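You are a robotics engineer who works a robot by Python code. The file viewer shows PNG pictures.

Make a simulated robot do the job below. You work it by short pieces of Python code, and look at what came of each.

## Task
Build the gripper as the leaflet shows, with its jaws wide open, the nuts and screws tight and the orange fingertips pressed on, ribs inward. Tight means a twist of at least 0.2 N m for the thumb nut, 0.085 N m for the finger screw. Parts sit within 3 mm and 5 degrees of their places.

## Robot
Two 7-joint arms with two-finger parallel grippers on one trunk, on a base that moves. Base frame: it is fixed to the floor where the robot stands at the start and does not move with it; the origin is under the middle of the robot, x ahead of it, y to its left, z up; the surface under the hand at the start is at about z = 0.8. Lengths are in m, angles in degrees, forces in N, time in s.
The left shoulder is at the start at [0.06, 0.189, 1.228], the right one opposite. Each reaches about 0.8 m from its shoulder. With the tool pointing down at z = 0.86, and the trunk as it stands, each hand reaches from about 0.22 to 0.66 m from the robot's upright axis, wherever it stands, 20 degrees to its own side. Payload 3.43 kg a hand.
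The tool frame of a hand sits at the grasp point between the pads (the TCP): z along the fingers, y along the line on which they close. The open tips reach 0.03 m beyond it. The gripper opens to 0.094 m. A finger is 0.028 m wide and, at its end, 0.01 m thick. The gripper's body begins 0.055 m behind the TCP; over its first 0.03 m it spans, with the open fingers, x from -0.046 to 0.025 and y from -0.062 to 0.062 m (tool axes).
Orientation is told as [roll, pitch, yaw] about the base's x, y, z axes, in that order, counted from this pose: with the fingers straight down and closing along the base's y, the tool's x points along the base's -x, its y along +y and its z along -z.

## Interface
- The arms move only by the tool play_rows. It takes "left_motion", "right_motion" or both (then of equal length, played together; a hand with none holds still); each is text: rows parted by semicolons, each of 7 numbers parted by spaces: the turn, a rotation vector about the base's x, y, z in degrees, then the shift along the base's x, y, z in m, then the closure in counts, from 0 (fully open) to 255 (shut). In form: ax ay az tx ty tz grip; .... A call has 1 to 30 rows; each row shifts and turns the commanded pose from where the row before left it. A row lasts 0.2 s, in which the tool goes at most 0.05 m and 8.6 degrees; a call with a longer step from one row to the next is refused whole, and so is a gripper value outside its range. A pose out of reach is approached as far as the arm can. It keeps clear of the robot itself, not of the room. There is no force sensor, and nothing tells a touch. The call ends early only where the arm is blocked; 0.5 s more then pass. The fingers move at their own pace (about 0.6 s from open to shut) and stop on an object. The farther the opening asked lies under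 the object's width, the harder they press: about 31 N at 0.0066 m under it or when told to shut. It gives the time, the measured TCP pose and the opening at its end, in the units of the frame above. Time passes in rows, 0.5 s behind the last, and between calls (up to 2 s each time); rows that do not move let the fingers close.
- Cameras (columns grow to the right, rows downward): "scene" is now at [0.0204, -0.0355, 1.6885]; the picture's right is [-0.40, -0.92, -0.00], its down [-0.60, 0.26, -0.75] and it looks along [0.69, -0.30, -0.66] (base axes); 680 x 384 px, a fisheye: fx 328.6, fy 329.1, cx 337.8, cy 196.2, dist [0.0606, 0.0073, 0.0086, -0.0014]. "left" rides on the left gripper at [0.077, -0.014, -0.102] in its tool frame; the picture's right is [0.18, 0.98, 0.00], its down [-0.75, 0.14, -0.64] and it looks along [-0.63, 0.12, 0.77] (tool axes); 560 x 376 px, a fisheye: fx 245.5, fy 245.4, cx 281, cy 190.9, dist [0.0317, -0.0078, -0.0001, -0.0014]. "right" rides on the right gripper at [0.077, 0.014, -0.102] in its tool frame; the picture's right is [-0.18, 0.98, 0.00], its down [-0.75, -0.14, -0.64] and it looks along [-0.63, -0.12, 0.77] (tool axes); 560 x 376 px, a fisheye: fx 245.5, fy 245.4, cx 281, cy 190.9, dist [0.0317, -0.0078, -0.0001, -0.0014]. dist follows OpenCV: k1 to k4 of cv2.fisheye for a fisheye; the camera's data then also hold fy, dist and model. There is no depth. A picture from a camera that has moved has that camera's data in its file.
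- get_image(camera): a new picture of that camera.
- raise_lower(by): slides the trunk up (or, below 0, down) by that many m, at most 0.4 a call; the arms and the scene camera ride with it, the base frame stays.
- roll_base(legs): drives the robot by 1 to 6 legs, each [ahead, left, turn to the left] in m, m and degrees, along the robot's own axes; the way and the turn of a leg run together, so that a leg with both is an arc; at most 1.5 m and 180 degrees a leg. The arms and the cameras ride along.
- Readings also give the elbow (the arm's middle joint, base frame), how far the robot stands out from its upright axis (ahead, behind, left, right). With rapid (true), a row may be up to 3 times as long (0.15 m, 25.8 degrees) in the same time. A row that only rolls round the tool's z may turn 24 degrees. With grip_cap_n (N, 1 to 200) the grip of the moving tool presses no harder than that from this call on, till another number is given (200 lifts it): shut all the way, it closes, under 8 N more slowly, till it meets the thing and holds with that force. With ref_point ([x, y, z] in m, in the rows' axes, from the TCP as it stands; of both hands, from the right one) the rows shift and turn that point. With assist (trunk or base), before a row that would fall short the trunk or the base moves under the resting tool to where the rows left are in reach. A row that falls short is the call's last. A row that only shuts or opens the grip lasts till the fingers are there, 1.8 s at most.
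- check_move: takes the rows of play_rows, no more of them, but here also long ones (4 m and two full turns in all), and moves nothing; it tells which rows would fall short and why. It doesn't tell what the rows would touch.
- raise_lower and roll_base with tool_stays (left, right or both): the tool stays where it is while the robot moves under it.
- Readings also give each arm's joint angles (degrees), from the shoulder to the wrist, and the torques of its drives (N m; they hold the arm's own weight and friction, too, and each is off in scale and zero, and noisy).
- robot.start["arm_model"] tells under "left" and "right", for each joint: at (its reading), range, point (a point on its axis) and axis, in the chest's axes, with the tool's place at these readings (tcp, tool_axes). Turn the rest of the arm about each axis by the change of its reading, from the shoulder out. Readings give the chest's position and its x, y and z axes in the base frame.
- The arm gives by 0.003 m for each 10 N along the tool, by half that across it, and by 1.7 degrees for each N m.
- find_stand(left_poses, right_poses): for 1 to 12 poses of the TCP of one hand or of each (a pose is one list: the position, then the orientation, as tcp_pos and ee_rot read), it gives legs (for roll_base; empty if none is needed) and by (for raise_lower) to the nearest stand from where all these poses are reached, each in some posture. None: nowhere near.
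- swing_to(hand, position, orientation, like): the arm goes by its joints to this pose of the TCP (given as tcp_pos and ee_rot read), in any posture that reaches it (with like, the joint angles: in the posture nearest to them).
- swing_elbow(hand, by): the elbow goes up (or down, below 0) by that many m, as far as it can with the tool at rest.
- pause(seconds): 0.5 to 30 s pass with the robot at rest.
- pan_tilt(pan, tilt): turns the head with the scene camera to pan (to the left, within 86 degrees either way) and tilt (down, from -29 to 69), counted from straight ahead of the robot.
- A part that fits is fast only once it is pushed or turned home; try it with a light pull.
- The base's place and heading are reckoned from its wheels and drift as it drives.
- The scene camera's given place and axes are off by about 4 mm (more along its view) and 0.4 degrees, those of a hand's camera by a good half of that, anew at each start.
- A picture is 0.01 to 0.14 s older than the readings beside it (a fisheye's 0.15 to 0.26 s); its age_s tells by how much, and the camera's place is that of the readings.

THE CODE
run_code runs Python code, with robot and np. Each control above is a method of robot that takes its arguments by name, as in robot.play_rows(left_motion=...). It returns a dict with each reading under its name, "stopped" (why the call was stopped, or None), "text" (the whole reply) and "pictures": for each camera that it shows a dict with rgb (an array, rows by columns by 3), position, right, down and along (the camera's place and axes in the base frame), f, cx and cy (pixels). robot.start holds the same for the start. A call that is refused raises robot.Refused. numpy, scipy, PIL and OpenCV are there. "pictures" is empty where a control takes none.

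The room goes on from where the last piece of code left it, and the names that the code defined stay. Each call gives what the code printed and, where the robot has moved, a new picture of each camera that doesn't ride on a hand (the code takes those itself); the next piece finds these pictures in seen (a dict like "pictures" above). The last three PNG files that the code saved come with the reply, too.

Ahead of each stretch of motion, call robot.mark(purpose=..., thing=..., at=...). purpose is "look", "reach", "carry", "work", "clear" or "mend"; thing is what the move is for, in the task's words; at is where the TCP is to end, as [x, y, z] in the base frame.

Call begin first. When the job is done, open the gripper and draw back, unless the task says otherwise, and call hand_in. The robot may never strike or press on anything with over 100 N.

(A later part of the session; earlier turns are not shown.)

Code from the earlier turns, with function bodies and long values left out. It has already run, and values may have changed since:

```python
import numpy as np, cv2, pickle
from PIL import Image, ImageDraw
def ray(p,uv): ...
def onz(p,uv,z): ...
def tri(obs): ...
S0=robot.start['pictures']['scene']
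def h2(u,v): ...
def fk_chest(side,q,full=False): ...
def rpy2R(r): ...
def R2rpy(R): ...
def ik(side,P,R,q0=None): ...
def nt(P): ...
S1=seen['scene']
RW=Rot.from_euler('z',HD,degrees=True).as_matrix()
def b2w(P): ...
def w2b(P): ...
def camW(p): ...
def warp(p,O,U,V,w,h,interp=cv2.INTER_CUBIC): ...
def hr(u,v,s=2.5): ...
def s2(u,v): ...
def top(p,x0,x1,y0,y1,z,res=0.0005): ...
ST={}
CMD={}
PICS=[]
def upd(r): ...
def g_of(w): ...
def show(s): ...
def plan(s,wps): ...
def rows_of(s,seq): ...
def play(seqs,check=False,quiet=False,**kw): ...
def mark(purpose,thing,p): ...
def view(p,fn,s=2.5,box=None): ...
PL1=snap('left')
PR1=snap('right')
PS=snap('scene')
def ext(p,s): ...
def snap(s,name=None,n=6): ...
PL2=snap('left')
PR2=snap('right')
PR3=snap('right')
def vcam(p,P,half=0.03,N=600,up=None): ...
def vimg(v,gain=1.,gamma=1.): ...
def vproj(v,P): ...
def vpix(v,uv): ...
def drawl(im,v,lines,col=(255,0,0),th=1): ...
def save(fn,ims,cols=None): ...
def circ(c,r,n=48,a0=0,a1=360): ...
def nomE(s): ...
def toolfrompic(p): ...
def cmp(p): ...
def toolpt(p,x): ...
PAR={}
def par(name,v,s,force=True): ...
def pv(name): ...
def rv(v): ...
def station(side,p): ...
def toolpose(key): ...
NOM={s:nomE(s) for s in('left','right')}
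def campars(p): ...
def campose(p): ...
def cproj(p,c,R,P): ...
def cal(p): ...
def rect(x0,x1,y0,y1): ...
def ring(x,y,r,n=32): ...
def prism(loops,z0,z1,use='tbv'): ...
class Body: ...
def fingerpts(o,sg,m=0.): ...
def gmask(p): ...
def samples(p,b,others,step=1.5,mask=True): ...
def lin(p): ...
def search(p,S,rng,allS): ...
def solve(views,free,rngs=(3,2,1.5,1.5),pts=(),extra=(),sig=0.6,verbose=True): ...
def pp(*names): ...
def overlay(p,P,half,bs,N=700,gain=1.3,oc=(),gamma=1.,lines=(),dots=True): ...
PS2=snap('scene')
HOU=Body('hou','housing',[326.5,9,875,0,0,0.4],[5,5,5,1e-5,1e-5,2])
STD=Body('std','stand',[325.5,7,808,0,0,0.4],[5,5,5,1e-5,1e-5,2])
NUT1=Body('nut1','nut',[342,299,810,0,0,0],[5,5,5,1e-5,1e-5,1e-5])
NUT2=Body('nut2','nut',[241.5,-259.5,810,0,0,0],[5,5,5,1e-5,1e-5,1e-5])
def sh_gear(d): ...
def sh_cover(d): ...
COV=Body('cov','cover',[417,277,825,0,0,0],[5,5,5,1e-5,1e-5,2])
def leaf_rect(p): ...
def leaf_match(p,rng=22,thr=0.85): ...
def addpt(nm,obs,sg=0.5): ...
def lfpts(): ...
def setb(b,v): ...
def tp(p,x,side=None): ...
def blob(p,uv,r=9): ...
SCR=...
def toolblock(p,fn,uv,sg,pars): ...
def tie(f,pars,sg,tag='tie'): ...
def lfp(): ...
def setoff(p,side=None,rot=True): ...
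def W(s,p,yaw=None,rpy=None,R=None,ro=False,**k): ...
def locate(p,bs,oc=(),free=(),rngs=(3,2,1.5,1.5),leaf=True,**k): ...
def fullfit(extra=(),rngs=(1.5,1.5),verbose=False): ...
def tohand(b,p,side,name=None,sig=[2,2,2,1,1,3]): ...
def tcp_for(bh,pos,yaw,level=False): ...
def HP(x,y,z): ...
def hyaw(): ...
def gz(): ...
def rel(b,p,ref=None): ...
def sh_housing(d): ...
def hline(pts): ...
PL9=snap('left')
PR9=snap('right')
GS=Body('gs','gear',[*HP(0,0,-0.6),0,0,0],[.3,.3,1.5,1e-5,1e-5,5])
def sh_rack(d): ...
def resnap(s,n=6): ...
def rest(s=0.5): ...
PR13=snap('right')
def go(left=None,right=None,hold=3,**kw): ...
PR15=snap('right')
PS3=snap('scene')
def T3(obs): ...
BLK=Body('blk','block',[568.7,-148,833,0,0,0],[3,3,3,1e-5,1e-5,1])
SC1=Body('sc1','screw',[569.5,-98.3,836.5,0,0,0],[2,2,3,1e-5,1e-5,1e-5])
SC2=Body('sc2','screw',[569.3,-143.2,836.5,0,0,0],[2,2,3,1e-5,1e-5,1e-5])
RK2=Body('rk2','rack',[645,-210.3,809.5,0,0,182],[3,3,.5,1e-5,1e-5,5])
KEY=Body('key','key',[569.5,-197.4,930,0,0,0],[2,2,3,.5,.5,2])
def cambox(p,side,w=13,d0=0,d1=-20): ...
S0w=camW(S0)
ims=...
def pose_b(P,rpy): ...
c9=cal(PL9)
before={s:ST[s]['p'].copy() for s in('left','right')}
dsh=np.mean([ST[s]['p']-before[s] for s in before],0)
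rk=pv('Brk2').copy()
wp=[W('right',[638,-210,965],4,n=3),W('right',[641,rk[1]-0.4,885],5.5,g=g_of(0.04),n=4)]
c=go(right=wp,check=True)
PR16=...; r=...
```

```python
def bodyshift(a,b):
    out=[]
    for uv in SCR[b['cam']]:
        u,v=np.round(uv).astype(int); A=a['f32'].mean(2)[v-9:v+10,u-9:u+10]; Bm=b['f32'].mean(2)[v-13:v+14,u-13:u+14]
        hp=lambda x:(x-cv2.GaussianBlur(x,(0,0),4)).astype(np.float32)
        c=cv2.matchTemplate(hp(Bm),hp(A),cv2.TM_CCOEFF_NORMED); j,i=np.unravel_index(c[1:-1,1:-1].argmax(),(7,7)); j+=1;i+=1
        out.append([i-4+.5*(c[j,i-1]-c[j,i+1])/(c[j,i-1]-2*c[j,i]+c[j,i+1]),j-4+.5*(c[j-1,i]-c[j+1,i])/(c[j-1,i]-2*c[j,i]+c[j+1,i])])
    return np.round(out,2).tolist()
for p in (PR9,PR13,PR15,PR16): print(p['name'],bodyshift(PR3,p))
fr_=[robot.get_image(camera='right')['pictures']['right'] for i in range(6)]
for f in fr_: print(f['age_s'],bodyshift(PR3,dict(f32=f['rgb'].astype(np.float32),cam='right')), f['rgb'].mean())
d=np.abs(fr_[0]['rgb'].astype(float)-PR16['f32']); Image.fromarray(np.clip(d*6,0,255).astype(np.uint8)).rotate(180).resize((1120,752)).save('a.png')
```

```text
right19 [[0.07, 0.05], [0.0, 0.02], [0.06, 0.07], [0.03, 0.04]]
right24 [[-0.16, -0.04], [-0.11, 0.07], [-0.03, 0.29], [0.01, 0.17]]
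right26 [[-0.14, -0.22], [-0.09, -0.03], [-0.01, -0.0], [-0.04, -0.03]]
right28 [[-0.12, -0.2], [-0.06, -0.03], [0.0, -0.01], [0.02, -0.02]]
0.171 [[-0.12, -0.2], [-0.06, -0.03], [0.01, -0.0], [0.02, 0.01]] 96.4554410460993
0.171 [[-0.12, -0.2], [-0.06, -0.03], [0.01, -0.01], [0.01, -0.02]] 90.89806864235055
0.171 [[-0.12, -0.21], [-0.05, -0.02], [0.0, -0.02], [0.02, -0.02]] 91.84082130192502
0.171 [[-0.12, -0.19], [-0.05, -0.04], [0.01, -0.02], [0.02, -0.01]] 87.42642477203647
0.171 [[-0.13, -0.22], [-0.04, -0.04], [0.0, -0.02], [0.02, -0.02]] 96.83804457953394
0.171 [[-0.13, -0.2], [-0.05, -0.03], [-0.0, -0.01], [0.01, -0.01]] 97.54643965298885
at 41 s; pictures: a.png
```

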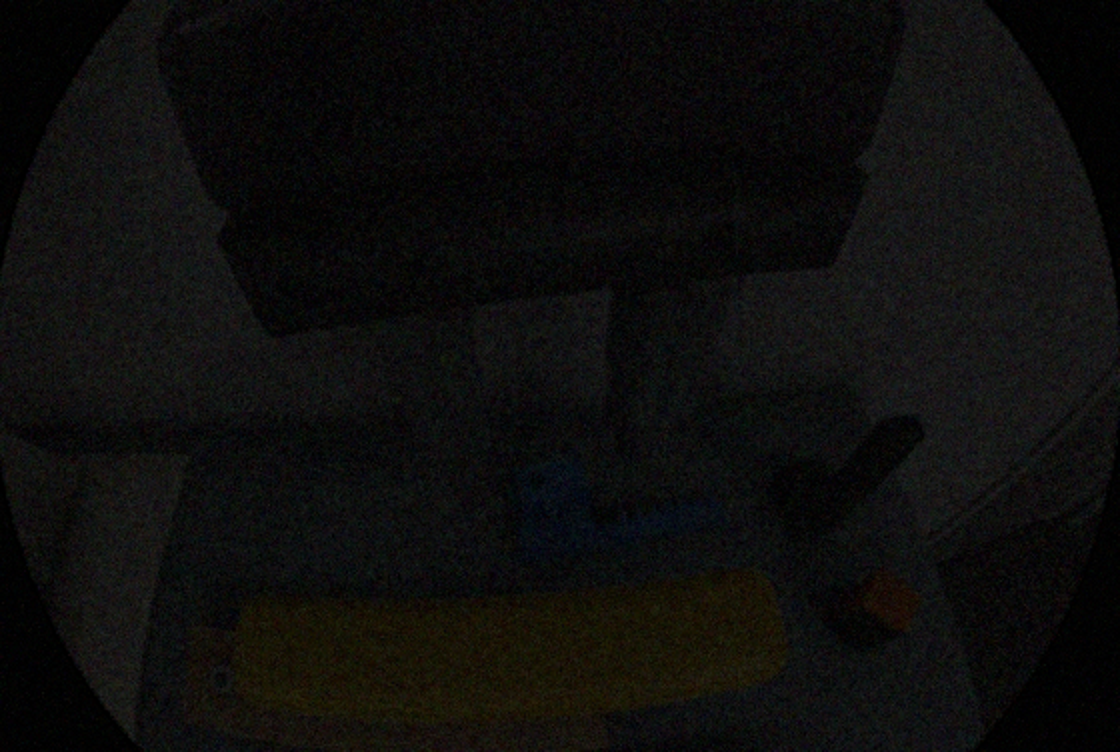

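```python
def snap(s,name=None,n=6):
    ps=[robot.get_image(camera=s)['pictures'][s] for i in range(n)]
    p=camW(ps[-1]); st=np.array([q['rgb'] for q in ps],np.float32)
    p['f32']=st.mean(0); p['rgb']=np.clip(p['f32']+.5,0,255).astype(np.uint8)
    p['cam']=s; p['name']=name or f'{s}{len(PICS)}'
    p['st']={k:dict(ST[k]) for k in('left','right')}; p['cmd']={k:dict(CMD[k]) for k in CMD}; p['chest']=ST['chest']; p['t']=ST['t']; p['id']=len(PICS); PICS.append(p); return p
VV=[(PR15,[BLK,KEY,SC1,SC2,RK2],[]),(PL1,[BLK,KEY,SC1,SC2,RK2],[]),(PL2,[BLK,SC1,SC2,RK2],[KEY]),(PR16,[BLK,KEY,RK2,SC1],[])]
fr=['Dblock','Bblk','Dkey','Bkey','Dscrew','Bsc1','Bsc2','Brk2',station('right',PR16),station('right',PR15)]
solve(VV,fr,rngs=(2,1.5,1.5)); pp(*fr); setoff(PR16)
rk=pv('Brk2').copy(); yaw=rk[5]-180
P=np.array([rk[0],rk[1],847.5])+rv([0,0,yaw])@[-4.5,0,0]
mark('reach','second rack',P/1000)
r=go(right=[W('right',P,yaw,ro=True,n=4),dict(n=1),dict(g=255,n=1)],hold=1,grip_cap_n=22)
PR17=snap('right'); cmp(PR17); k=station('right',PR17); PAR[k]['s'][:]=[2,2,1,.07,.07,.3]
RH2=tohand(RK2,PR16,'right',sig=[1.5,1.5,1,.15,.15,1]); setb(RH2,[4.5,0,rk[2]-847.5,0,0,180])
solve([(PR17,[RH2],[KEY])],['Brk2H']); pp('Brk2H')
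view(PR17,'b.png'); save('a.png',[overlay(PR17,rk[:3]+[0,-25,0],55,[RH2],900)])
```

```text
right26/blk n=213 med=0.13 | right26/key n=227 med=0.17 | right26/sc1 n=28 med=0.36 | right26/sc2 n=28 med=0.29 | right26/rk2 n=120 med=0.29 | left0/blk n=106 med=0.18 | left0/key n=77 med=0.37 | left0/sc1 n=28 med=0.32 | left0/sc2 n=28 med=0.38 | left0/rk2 n=133 med=0.17 | left7/blk n=110 med=0.15 | left7/sc1 n=28 med=0.39 | left7/sc2 n=28 med=0.29 | left7/rk2 n=125 med=0.20 | right28/blk n=108 med=0.12 | right28/key n=597 med=0.23 | right28/rk2 n=358 med=0.18 | right28/sc1 n=25 med=0.30
Dblock [18.04 69.97 34.  ] +- [0.05 0.13 0.  ]
Bblk [ 569.79 -147.62  832.21    0.      0.      0.02] +- [0.19 0.35 0.34 0.   0.   0.08]
Dkey [ 7.04 34.81 16.4   2.31 96.  ] +- [0.03 0.14 0.25 0.12 0.  ]
Bkey [ 569.75 -197.64  927.93    0.14   -0.87   -0.05] +- [0.21 0.38 0.34 0.14 0.15 0.08]
Dscrew [3.74 2.16 5.  ] +- [0.13 0.22 0.  ]
Bsc1 [568.8  -97.61 837.17   0.     0.     0.  ] +- [0.26 0.5  0.65 0.   0.   0.  ]
Bsc2 [ 569.16 -143.07  836.74    0.      0.      0.  ] +- [0.55 0.55 0.91 0.   0.   0.  ]
Brk2 [ 645.57 -209.81  809.58    0.      0.    185.4 ] +- [0.22 0.38 0.29 0.   0.   0.11]
Tr40.6 [ 0.17 -0.75 -0.24 -0.03  0.01  0.01] +- [0.19 0.38 0.28 0.05 0.05 0.07]
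Tr36.3 [-0.45  0.04  0.83  0.02  0.01  0.01] +- [0.24 0.39 0.41 0.06 0.05 0.06]
right true [ 639.48 -209.69  886.09] [-0.34 -0.3   5.34] true-cmd [-2.34  1.82  0.98] [-0.31 -0.33 -0.16]
right: p=[ 0.6426 -0.2099  0.8477] rpy=[ 0.  -0.2  5.4] open=0.0235 | meas-cmd mm=[-0.8   2.16  1.18] deg=[-0.29 -0.53 -0.17]
   q=[ 2.6 83.8 10.5 33.6 -0.1 51.7 -7.7] tau=[ -0.14 -16.02  -9.55  -5.06  -0.02   0.12   0.14] chest=[ 0.0332 -0.0001  1.2218] t=43.1
right29 cmd [ 0.6434 -0.2121  0.8465] | pic [-2.3  1.5 -1.2] [-0.4  -0.4  -0.16] | read [-0.8  2.2  1.2] [-0.29 -0.53 -0.17] | fk [-1.8  2.3  2.1] [-0.47 -0.66 -0.04]
right29/rk2H n=34 med=0.17
Brk2H [  3.97  -0.49 -38.23   0.01   0.   179.45] +- [0.61 0.17 0.86 0.15 0.15 0.85]
at 43 s; pictures: scene, b.png, a.png
```

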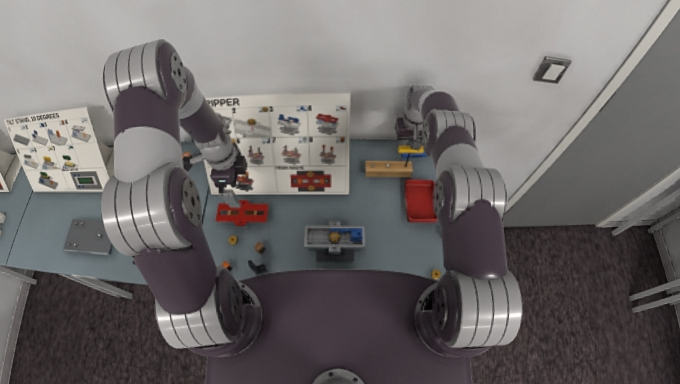

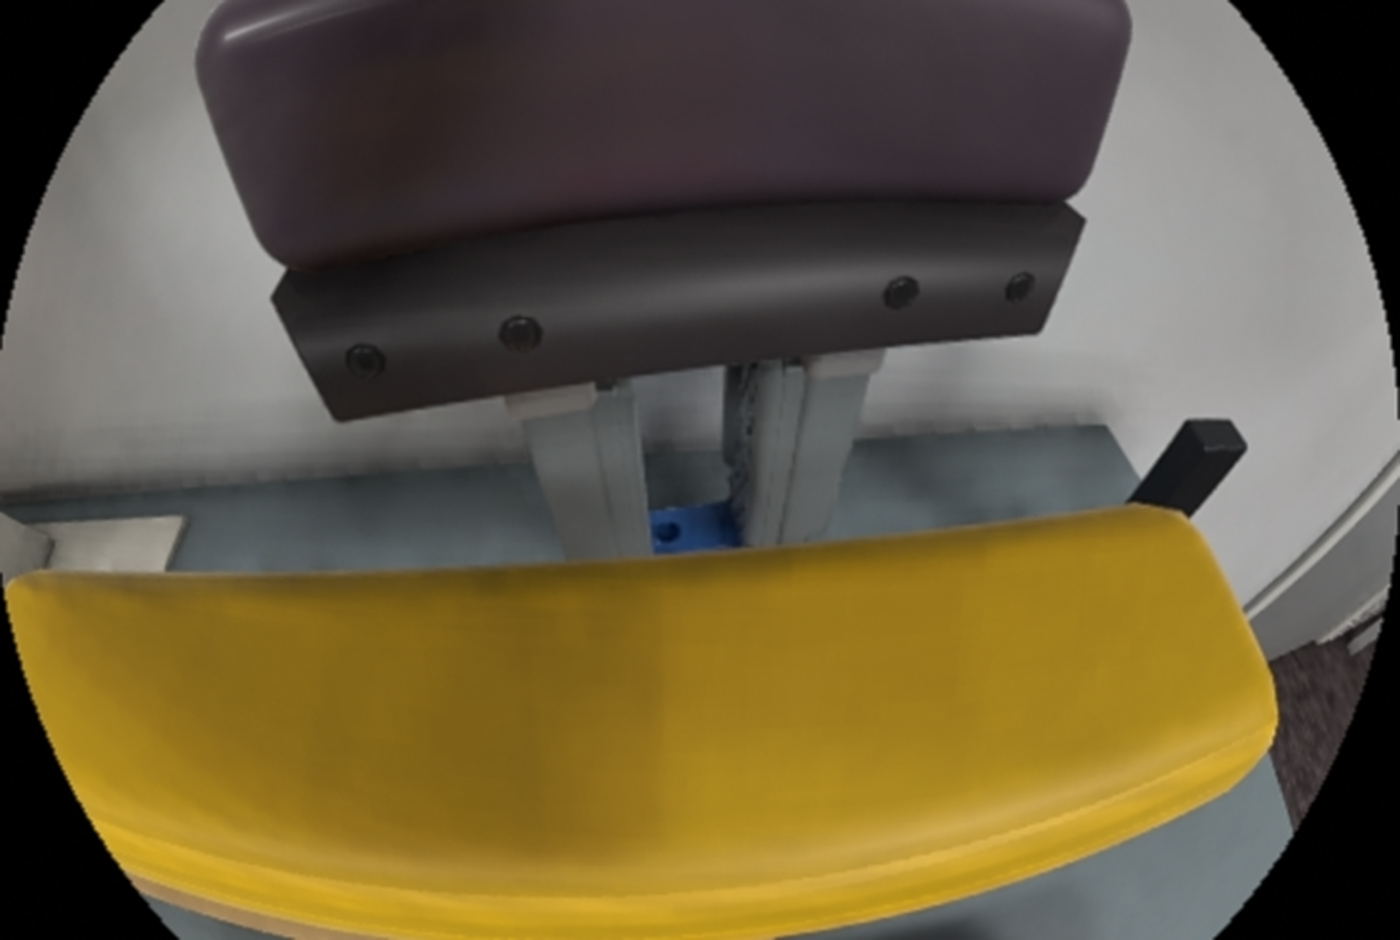

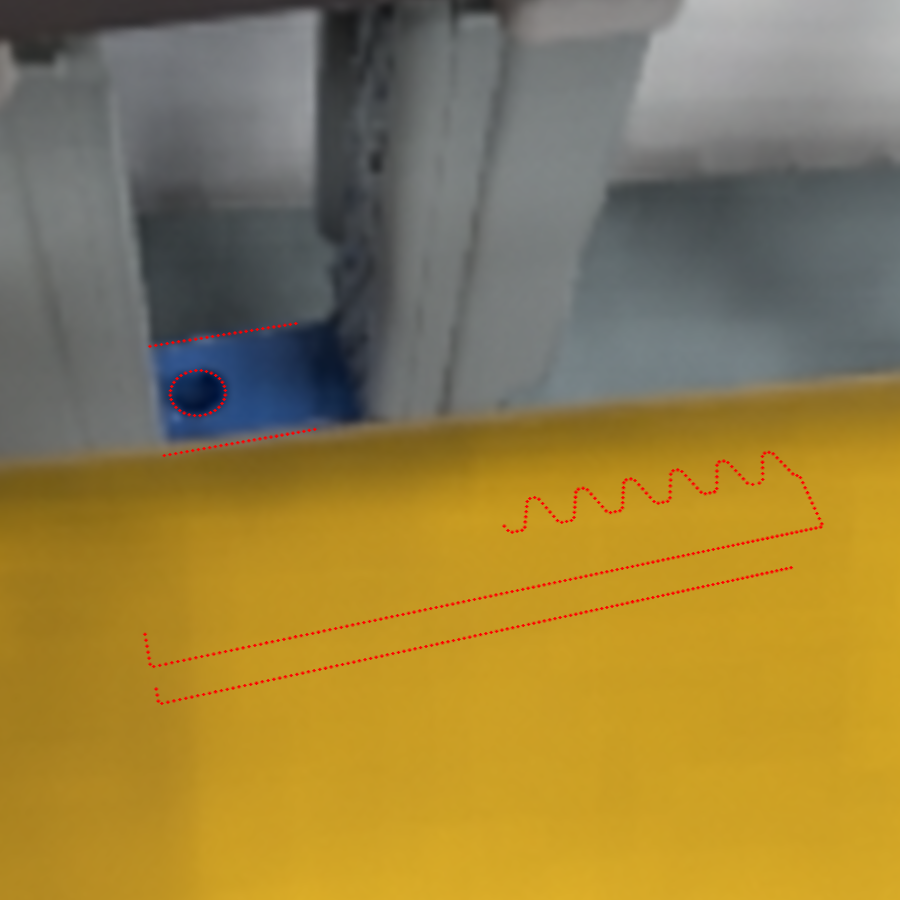

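```python
setb(RH2,[4.3,0,-38.1,0,0,180])
P,R=tcp_for(RH2,HP(0.25,54.4,17),hyaw()+180); print(P,R2rpy(R))
wp=[W('right',[641,-210,900],5.4,n=3),W('right',[625,-208,985],5,n=4),W('right',[540,-185,1003],3,n=4),W('right',[380,-30,985],1,n=7),W('right',P+[4,-6,15],R=R,n=4),W('right',P,R=R,n=2)]
c=go(right=wp,check=True)
if 'every row' in c['text']:
    mark('carry','second rack into the housing',P/1000)
    r=go(right=wp)
    PR18=snap('right'); cmp(PR18); k=station('right',PR18); PAR[k]['s'][:]=[2,2,1,.07,.07,.3]
    PAR['Brk2H']['s'][:]=[1,1,.5,.5,.5,1]; solve([(PR18,[RH2],[])],['Brk2H']); pp('Brk2H')
    RS1=Body('rs1','rack',[*HP(0.1,-54.4,-0.5),0,0,0],[.5,1,.5,1e-5,1e-5,.5])
    locate(PR18,[HOU,STD,COV,NUT1,NUT2],[RH2,RS1,GS]); setoff(PR18); print('rack rel',rel(RH2,PR18))
    solve([(PR18,[RS1,GS],[HOU,RH2])],['Brs1','Bgs']); print('rack1',rel(RS1,PR18),'gear',rel(GS,PR18))
    view(PR18,'b.png'); save('a.png',[overlay(PR18,HP(0,10,0),80,[RH2,HOU,GS,RS1],1200)])
```

```text
[325.9495  66.7879 930.9806] [ 0.      0.     -0.0505]
every row is in reach
right: p=[0.3276 0.0668 0.9306] rpy=[-0.5 -0.4 -0.3] open=0.0235 | meas-cmd mm=[-0.64  1.82  0.6 ] deg=[-0.5  -0.4  -0.25]
   q=[-47.4  26.8  43.9  92.1  -1.9  17.3  49.9] tau=[ -0.73 -11.18  -7.82  -2.7   -0.03   0.16   0.16] chest=[0.0315 0.0008 1.2227] t=49.4
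right30 cmd [0.3283 0.065  0.93  ] | pic [-2.1  2.4 -1.1] [-0.49 -0.39 -0.28] | read [-0.6  1.8  0.6] [-0.5  -0.4  -0.25] | fk [-3.5  2.2  1.2] [-0.56 -0.35 -0.27]
right30/rk2H n=286 med=0.19
Brk2H [  4.1   -0.37 -38.38  -0.49   0.1  179.59] +- [0.17 0.14 0.34 0.31 0.32 0.18]
right30/hou n=556 med=0.15 | right30/std n=103 med=0.56 | right30/cov n=503 med=0.18 | right30/nut1 n=55 med=0.17 | right30/nut2 n=56 med=0.17
right true [326.89  68.21 930.45] [-0.47 -0.36 -0.3 ] true-cmd [-1.4   3.24  0.44] [-0.47 -0.36 -0.25]
rack rel [  1.222   55.1212  16.2164  -0.963   -0.2581 179.3399]
right30/rs1 n=267 med=0.27 | right30/gs n=51 med=0.14
rack1 [  0.232  -54.5681  -0.3046   0.       0.      -0.3616] gear [ 0.0905  0.2727 -0.6446  0.      0.      0.2759]
at 49 s; pictures: scene, b.png, a.png
```

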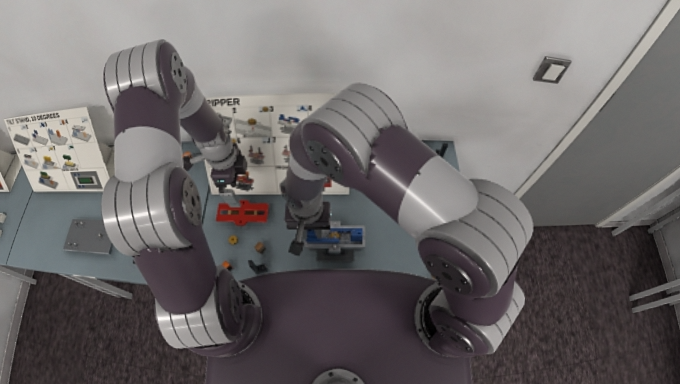

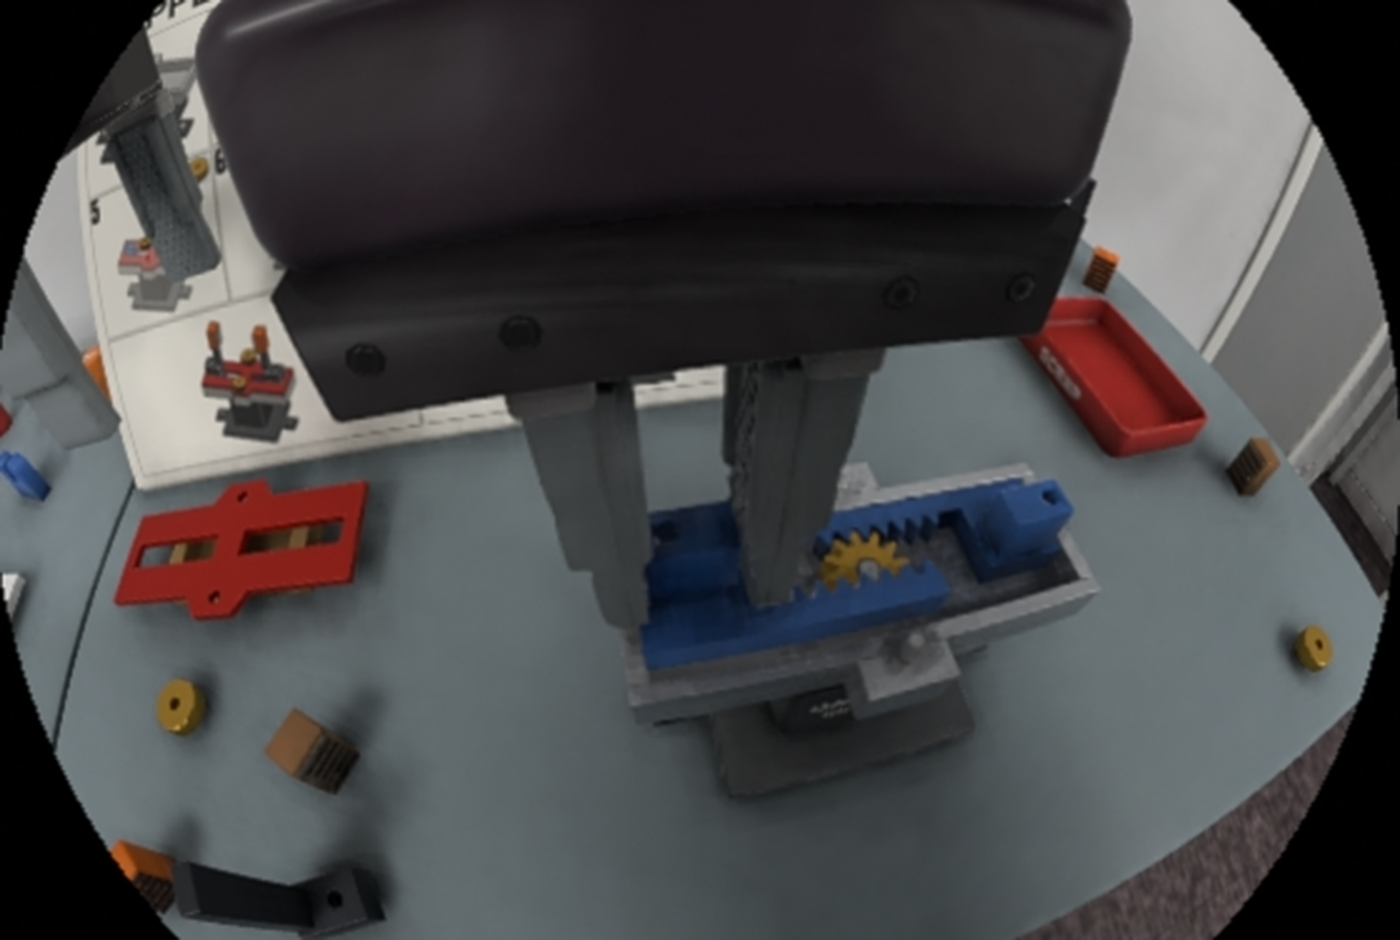

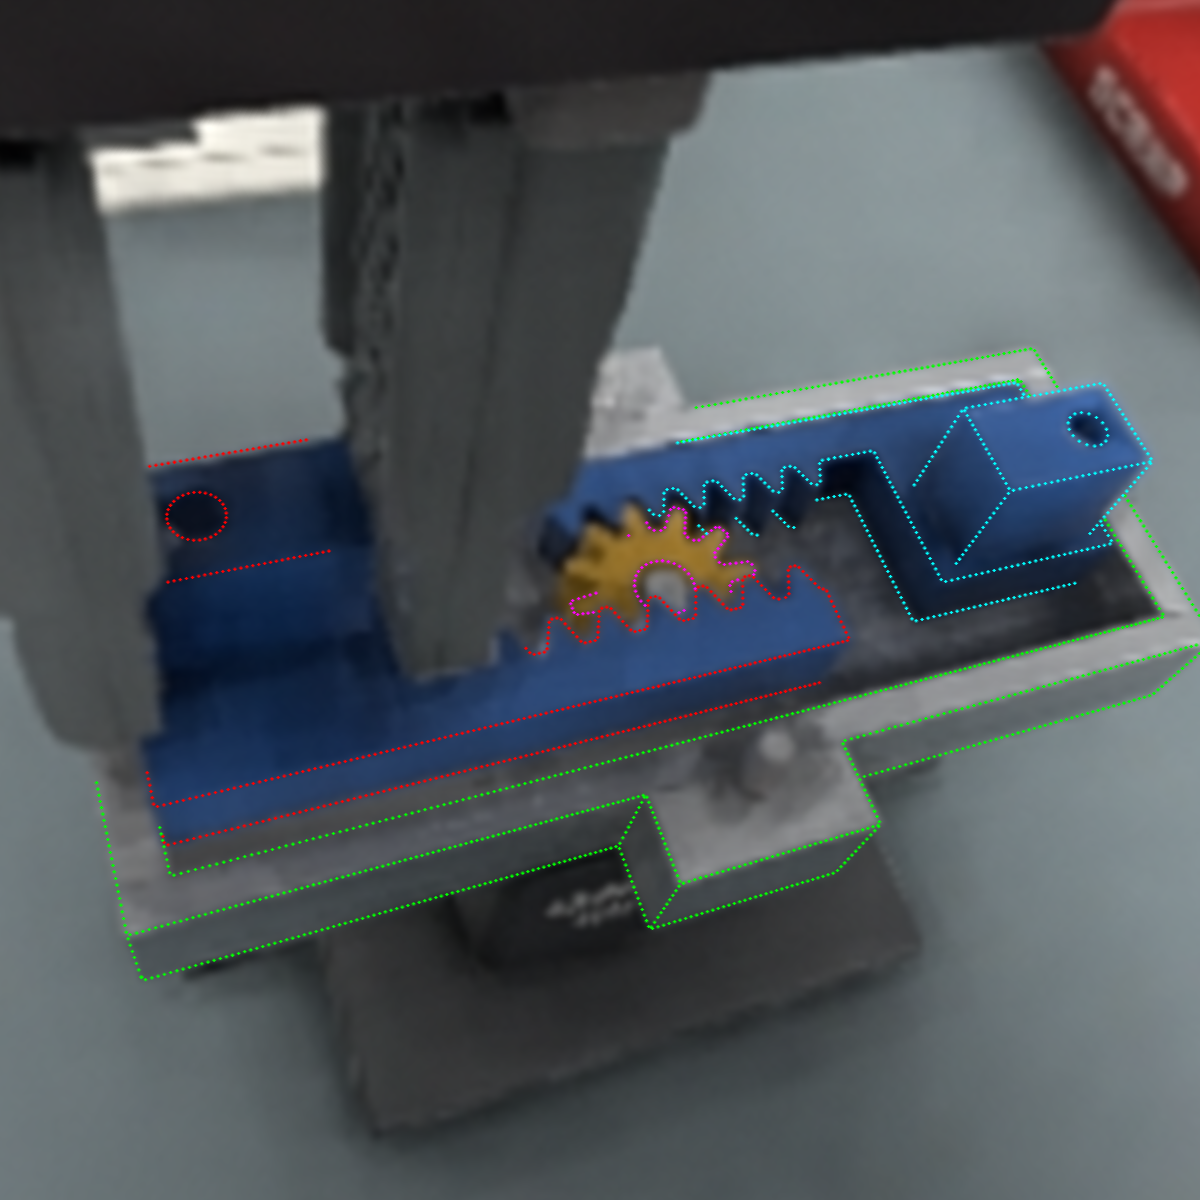

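```python
setb(RH2,[4.3,0,-38.1,0,0,180]); PAR['Brk2H']['s'][:]=[1,.5,.3,.12,.2,.3]; solve([(PR18,[RH2],[])],['Brk2H']); pp('Brk2H'); print(rel(RH2,PR18))
P,R=tcp_for(RH2,HP(0.25,54.6,12.3),hyaw()+180)
mark('carry','second rack into the housing',P/1000)
r=go(right=[W('right',P,R=R,ro=True,n=2)])
PR19=snap('right'); cmp(PR19); k=station('right',PR19); PAR[k]['s'][:]=[2,2,1,.07,.07,.3]
locate(PR19,[HOU,COV,NUT1,NUT2,RS1],[RH2,GS]); setoff(PR19); print('rack rel',rel(RH2,PR19))
```

```text
right30/rk2H n=288 med=0.22
Brk2H [  3.97  -0.32 -38.12  -0.04   0.01 179.84] +- [0.12 0.12 0.23 0.11 0.18 0.11]
[  1.0883  55.1677  16.4744  -0.5064  -0.3447 179.5905]
right: p=[0.3266 0.0655 0.9254] rpy=[ 0.  -0.3  0.2] open=0.0235 | meas-cmd mm=[-1.04  1.48 -0.46] deg=[-0.47 -0.66 -0.16]
   q=[-47.1  27.2  44.3  92.   -0.8  16.3  48.1] tau=[ -0.17 -10.55  -7.46  -2.7    0.     0.11   0.11] chest=[0.0315 0.0008 1.2227] t=50.5
right31 cmd [0.3277 0.0641 0.9259] | pic [-2.8  1.7 -0.7] [-0.39 -0.6  -0.18] | read [-1.   1.5 -0.5] [-0.47 -0.66 -0.16] | fk [-2.9  2.2  1.2] [-0.58 -0.65 -0.22]
right31/hou n=581 med=0.14 | right31/cov n=502 med=0.17 | right31/nut1 n=55 med=0.15 | right31/nut2 n=56 med=0.19 | right31/rs1 n=272 med=0.34
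right true [326.6   66.46 925.8 ] [-0.02 -0.22  0.17] true-cmd [-1.08  2.39 -0.06] [-0.48 -0.58 -0.2 ]
rack rel [   0.7207   53.7484   11.8159   -0.0534   -0.212  -179.9415]
at 51 s; pictures: scene
```

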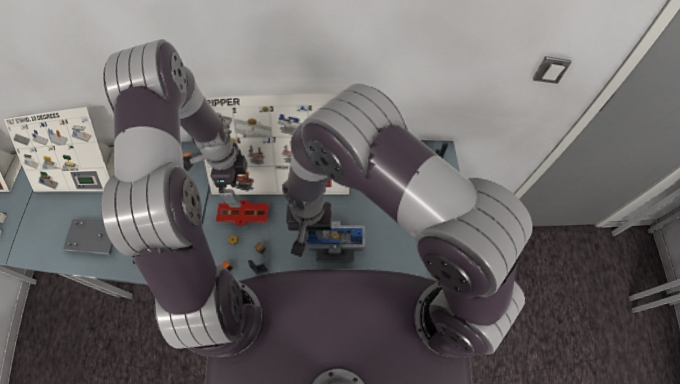

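```python
P,R=tcp_for(RH2,HP(0.3,54.55,11.6),hyaw()+180)
r=go(right=[W('right',P,n=1)],quiet=True)
PR20=snap('right'); k=station('right',PR20); PAR[k]['s'][:]=[2,2,1,.07,.07,.3]
locate(PR20,[HOU,COV,NUT1,NUT2,RS1],[RH2,GS]); setoff(PR20); e=rel(RH2,PR20); print('rack rel',e)
if abs(e[0]-0.3)<0.4 and abs(e[1]-54.65)<0.45:
    P2,_=tcp_for(RH2,HP(0.3,54.55,-0.7),hyaw()+180)
    mark('carry','second rack into the housing',P2/1000)
    r=go(right=[dict(d=[0,0,(P2[2]-toolpose(k)[0][2])/1000],n=4)])
    PR21=snap('right'); k=station('right',PR21); PAR[k]['s'][:]=[2,2,1,.07,.07,.3]
    locate(PR21,[HOU,COV,NUT1,NUT2,RS1],[RH2,GS]); setoff(PR21); print('rack rel',rel(RH2,PR21))
    save('a.png',[overlay(PR21,HP(0,20,0),60,[],800,gain=1.8),overlay(PR21,HP(0,20,0),60,[RH2,HOU,GS,RS1],800)])
```

```text
right32/hou n=582 med=0.14 | right32/cov n=503 med=0.18 | right32/nut1 n=55 med=0.17 | right32/nut2 n=56 med=0.13 | right32/rs1 n=272 med=0.29
right true [326.56  67.41 925.99] [-0.01 -0.23  0.19] true-cmd [-0.85  2.55  0.33] [-0.47 -0.59 -0.17]
rack rel [   0.6755   54.7126   12.0022   -0.042    -0.2184 -179.9185]
right: p=[0.3266 0.0662 0.9138] rpy=[ 0.  -0.3  0.2] open=0.0235 | meas-cmd mm=[-0.77  1.33  0.83] deg=[-0.47 -0.66 -0.16]
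   q=[-47.2  29.2  44.8  90.8  -0.9  14.9  48.3] tau=[ -0.02 -10.57  -7.33  -2.57   0.03   0.15   0.09] chest=[0.0315 0.0008 1.2227] t=52.9
right33/hou n=624 med=0.12 | right33/cov n=505 med=0.18 | right33/nut1 n=55 med=0.16 | right33/nut2 n=43 med=0.16 | right33/rs1 n=270 med=0.34
right true [325.84  66.76 913.23] [-0.02 -0.25  0.19] true-cmd [-1.57  1.9   0.26] [-0.48 -0.6  -0.17]
rack rel [  -0.032    54.0531   -0.7503   -0.0522   -0.2358 -179.9201]
at 53 s; pictures: scene, a.png
```

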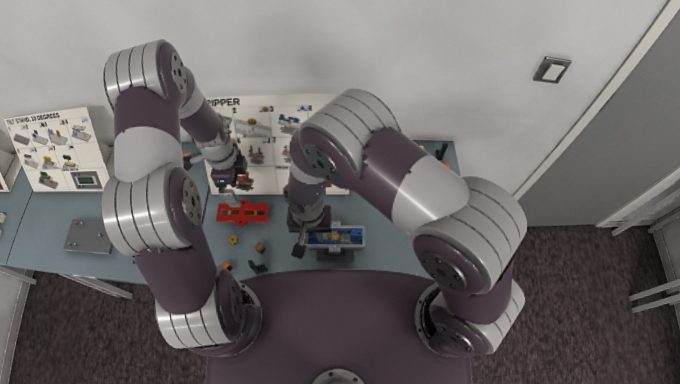

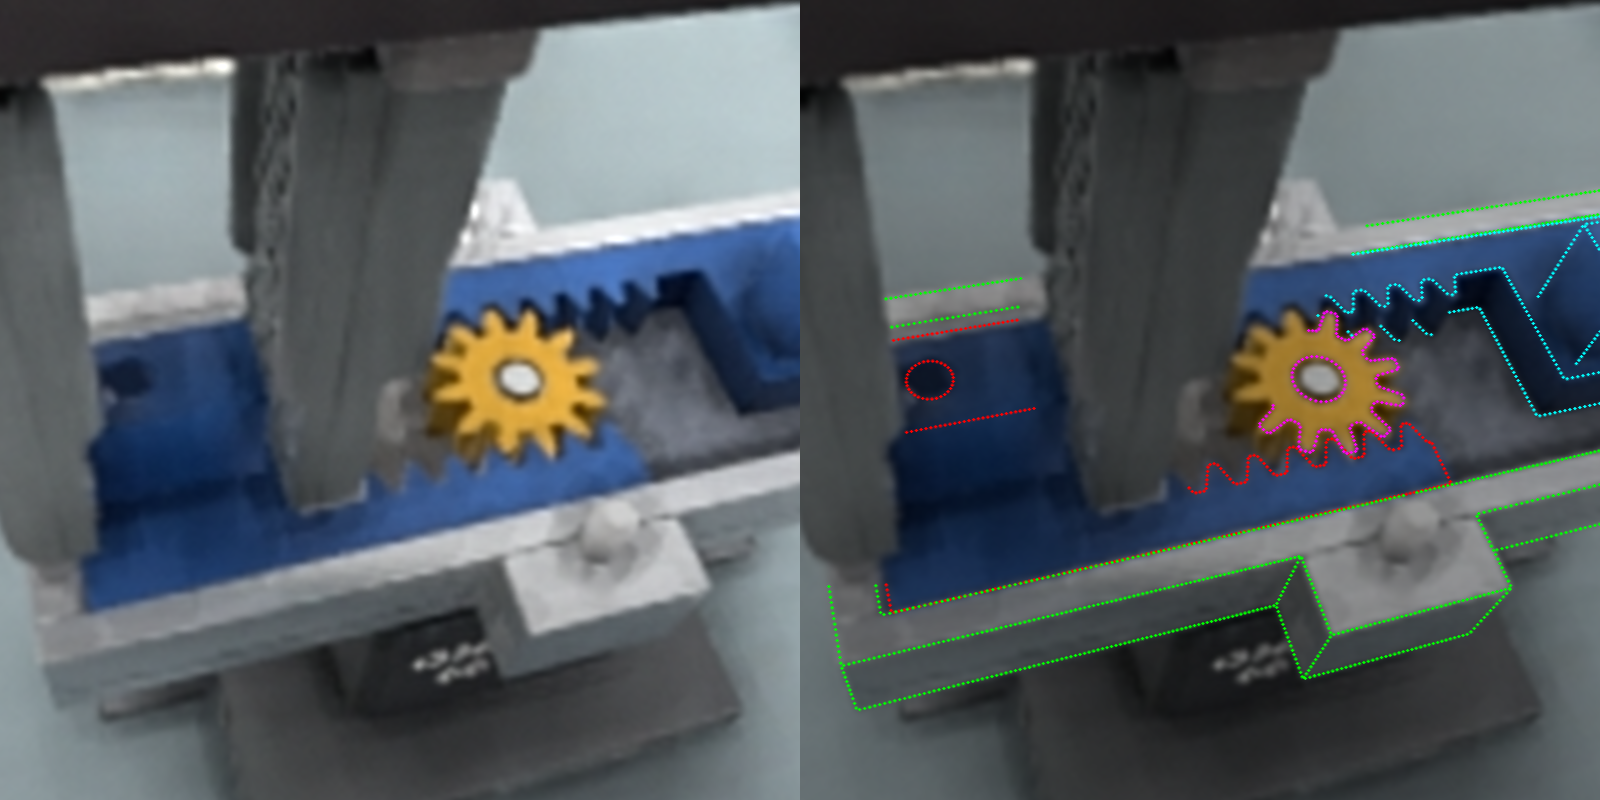

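```python
r=go(right=[dict(d=[0,0.0005,0],n=1),dict(g=g_of(0.034),n=1)],hold=0,quiet=True)
cv_=pv('Bcov').copy(); n2=pv('Bnut2').copy()
Rw=[dict(d=[0,0,0.035],n=3),W('right',[315,-70,965],0,g=g_of(0.04),n=5),W('right',[270,-230,930],0,n=7)]
Lw=[dict(n=6),W('left',[424,280,920],-90,n=4),W('left',[cv_[0],cv_[1],872],-90,n=5)]
c=go(Lw,Rw,check=True)
if 'every row' in c['text']:
    mark('reach','cover (right hand clears toward its thumb nut)',[0.42,0.2827,0.872])
    r=go(Lw,Rw)
    PL22=snap('left');PR22=snap('right')
    def loose(p): PAR[station(p['cam'],p)]['s'][:]=[2,2,1.2,.07,.07,.3]
    loose(PL22);loose(PR22)
    locate(PL22,[COV,NUT1]); setoff(PL22)
    RS2=Body('rs2','rack',[*HP(-0.1,54.4,-0.5),0,0,180],[.5,1,.5,1e-5,1e-5,.5])
    locate(PR22,[HOU,STD,NUT2],[RS1,RS2,GS]); setoff(PR22)
    solve([(PR22,[RS1,RS2,GS],[HOU])],['Brs1','Brs2','Bgs']); print(rel(RS1,PR22),rel(RS2,PR22),rel(GS,PR22))
    view(PL22,'b.png');view(PR22,'c.png')
    save('a.png',[overlay(PL22,cv_[:3],75,[NUT1,COV],800),overlay(PR22,HP(0,0,0),75,[RS2,HOU,GS,RS1],800)])
```

```text
right hand would fall short: row 11, 12, 13, 14, 15 (row 11: the arm would meet the robot's body; short by 0.004 m and 0.0 degrees; the last pose is in reach with the trunk moved by 0.05 m; with assist the robot looks for a place from which the rows are in reach)
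at 54 s; pictures: scene
```

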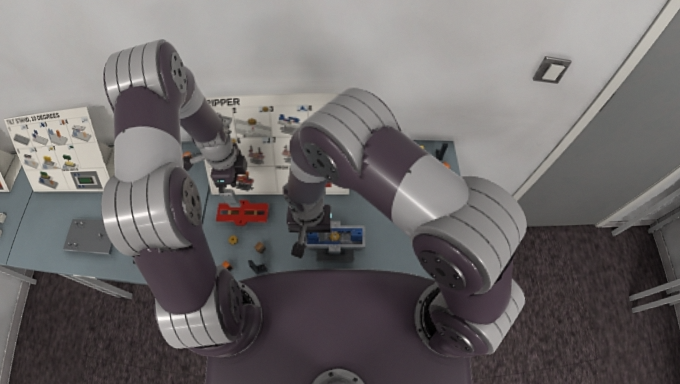

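```python
def chk(side,poses):
    """poses: list of (P mm, yaw or rpy); long rows, yaw turned in steps"""
    seq=[]; y0=None
    for P,y in poses:
        seq.append((np.array(P)/1000,rpy2R([0,0,y] if np.isscalar(y) else y),CMD[side]['g']))
    r=robot.check_move(**{side+'_motion':'; '.join(rows_of(side,seq))}); print(side,poses[-1],r['text'])
chk('right',[([326,67,960],0),([340,-150,960],45),([270,-240,930],90),([245,-259,870],90),([245,-259,832],90)])
chk('right',[([326,67,960],0),([340,-150,960],45),([270,-240,930],120),([245,-259,870],120),([245,-259,832],120)])
chk('right',[([326,67,960],0),([340,-150,960],0),([300,-240,890],0),([245,-259,860],0),([245,-259,832],0)])
chk('right',[([326,67,960],0)]+[([300,12,915],y) for y in (60,130,200,170,140,110,80,50,20,-10,-40,-70,-100,-120)])
chk('right',[([326,67,960],0)]+[([330,-48,1020],y) for y in (60,130,200,170,140,110,80,50,20,-10,-40,-70,-100,-120)])
chk('right',[([326,67,960],0)]+[([330,72,1020],y) for y in (60,130,200,170,140,110,80,50,20,-10,-40,-70,-100,-120)])
chk('left',[([300,230,930],-60),([250,212,880],-30)])
chk('left',[([300,230,930],-90),([250,212,880],-120)])
```

```text
right ([245, -259, 832], 90) every row is in reach
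right ([245, -259, 832], 120) every row is in reach
right ([245, -259, 832], 0) every row is in reach
right ([300, 12, 915], -120) every row is in reach
right ([330, -48, 1020], -120) every row is in reach
right ([330, 72, 1020], -120) every row is in reach
left ([250, 212, 880], -30) every row is in reach
left ([250, 212, 880], -120) every row is in reach
at 54 s; pictures: scene
```

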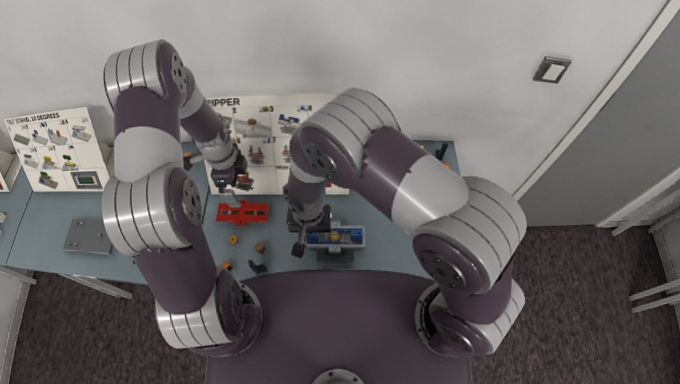

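```python
def loose(p): PAR[station(p['cam'],p)]['s'][:]=[2,2,1.2,.07,.07,.3]
Rw=[dict(d=[0,0,0.035],n=3),W('right',[330,-80,955],35,g=g_of(0.04),n=5),W('right',[285,-215,925],75,n=6),W('right',[248,-257,880],90,n=4)]
Lw=[dict(n=8),W('left',[424,280,920],-90,n=5),W('left',[cv_[0],cv_[1],872],-90,n=5)]
c=go(Lw,Rw,check=True)
if 'every row' in c['text']:
    mark('reach','cover (right hand clears toward its thumb nut)',[0.42,0.2827,0.872])
    r=go(Lw,Rw)
    PL22=snap('left');PR22=snap('right'); loose(PL22);loose(PR22)
    locate(PL22,[COV,NUT1]); setoff(PL22)
    locate(PR22,[STD,NUT2],[HOU]); setoff(PR22)
    view(PL22,'b.png');view(PR22,'c.png')
    PS4=snap('scene'); solve([(PS4,[HOU,NUT1],[STD])],[campars(PS4)[1]],rngs=(3,2,1.5))
    RS2=Body('rs2','rack',[*HP(-0.1,54.4,-0.5),0,0,180],[.5,1,.5,1e-5,1e-5,.5])
    save('a.png',[overlay(PL22,cv_[:3],75,[NUT1,COV],800),overlay(PS4,HP(0,0,0),85,[],800)])
```

```text
every row is in reach
left: p=[0.4198 0.2802 0.8714] rpy=[ -0.2   0.2 -89.8] open=0.0937 | meas-cmd mm=[0.23 0.67 0.79] deg=[0.2 0.2 0.2]
   q=[  15.1   45.5   31.1   96.7   -1.1    6.7 -104.1] tau=[ -0.36 -12.75  -7.96  -1.19   0.05   0.07  -0.03] chest=[ 0.0326 -0.0001  1.2273] t=58.7
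right: p=[ 0.2485 -0.2567  0.8802] rpy=[-0.1 -0.5 89.9] open=0.0403 | meas-cmd mm=[-1.04  2.19  0.46] deg=[ 0.5 -0.1 -0.1]
   q=[  24.6   21.1   64.2  112.1   -1.7  -17.5 -112.6] tau=[-0.12 -6.73 -4.23  0.36  0.    0.09  0.14] chest=[ 0.0326 -0.0001  1.2273] t=58.7
left34/cov n=842 med=0.17 | left34/nut1 n=88 med=0.33
left true [420.06 280.85 871.78] [ -0.12   0.17 -89.79] true-cmd [0.47 1.26 1.17] [0.17 0.12 0.21]
right35/nut2 n=88 med=0.23
right true [ 248.56 -256.39  876.94] [-0.14 -0.48 89.93] true-cmd [-1.02  2.52 -2.8 ] [ 0.48 -0.14 -0.07]
scene36/hou n=268 med=0.25 | scene36/nut1 n=50 med=0.15
at 59 s; pictures: scene, b.png, c.png, a.png
```

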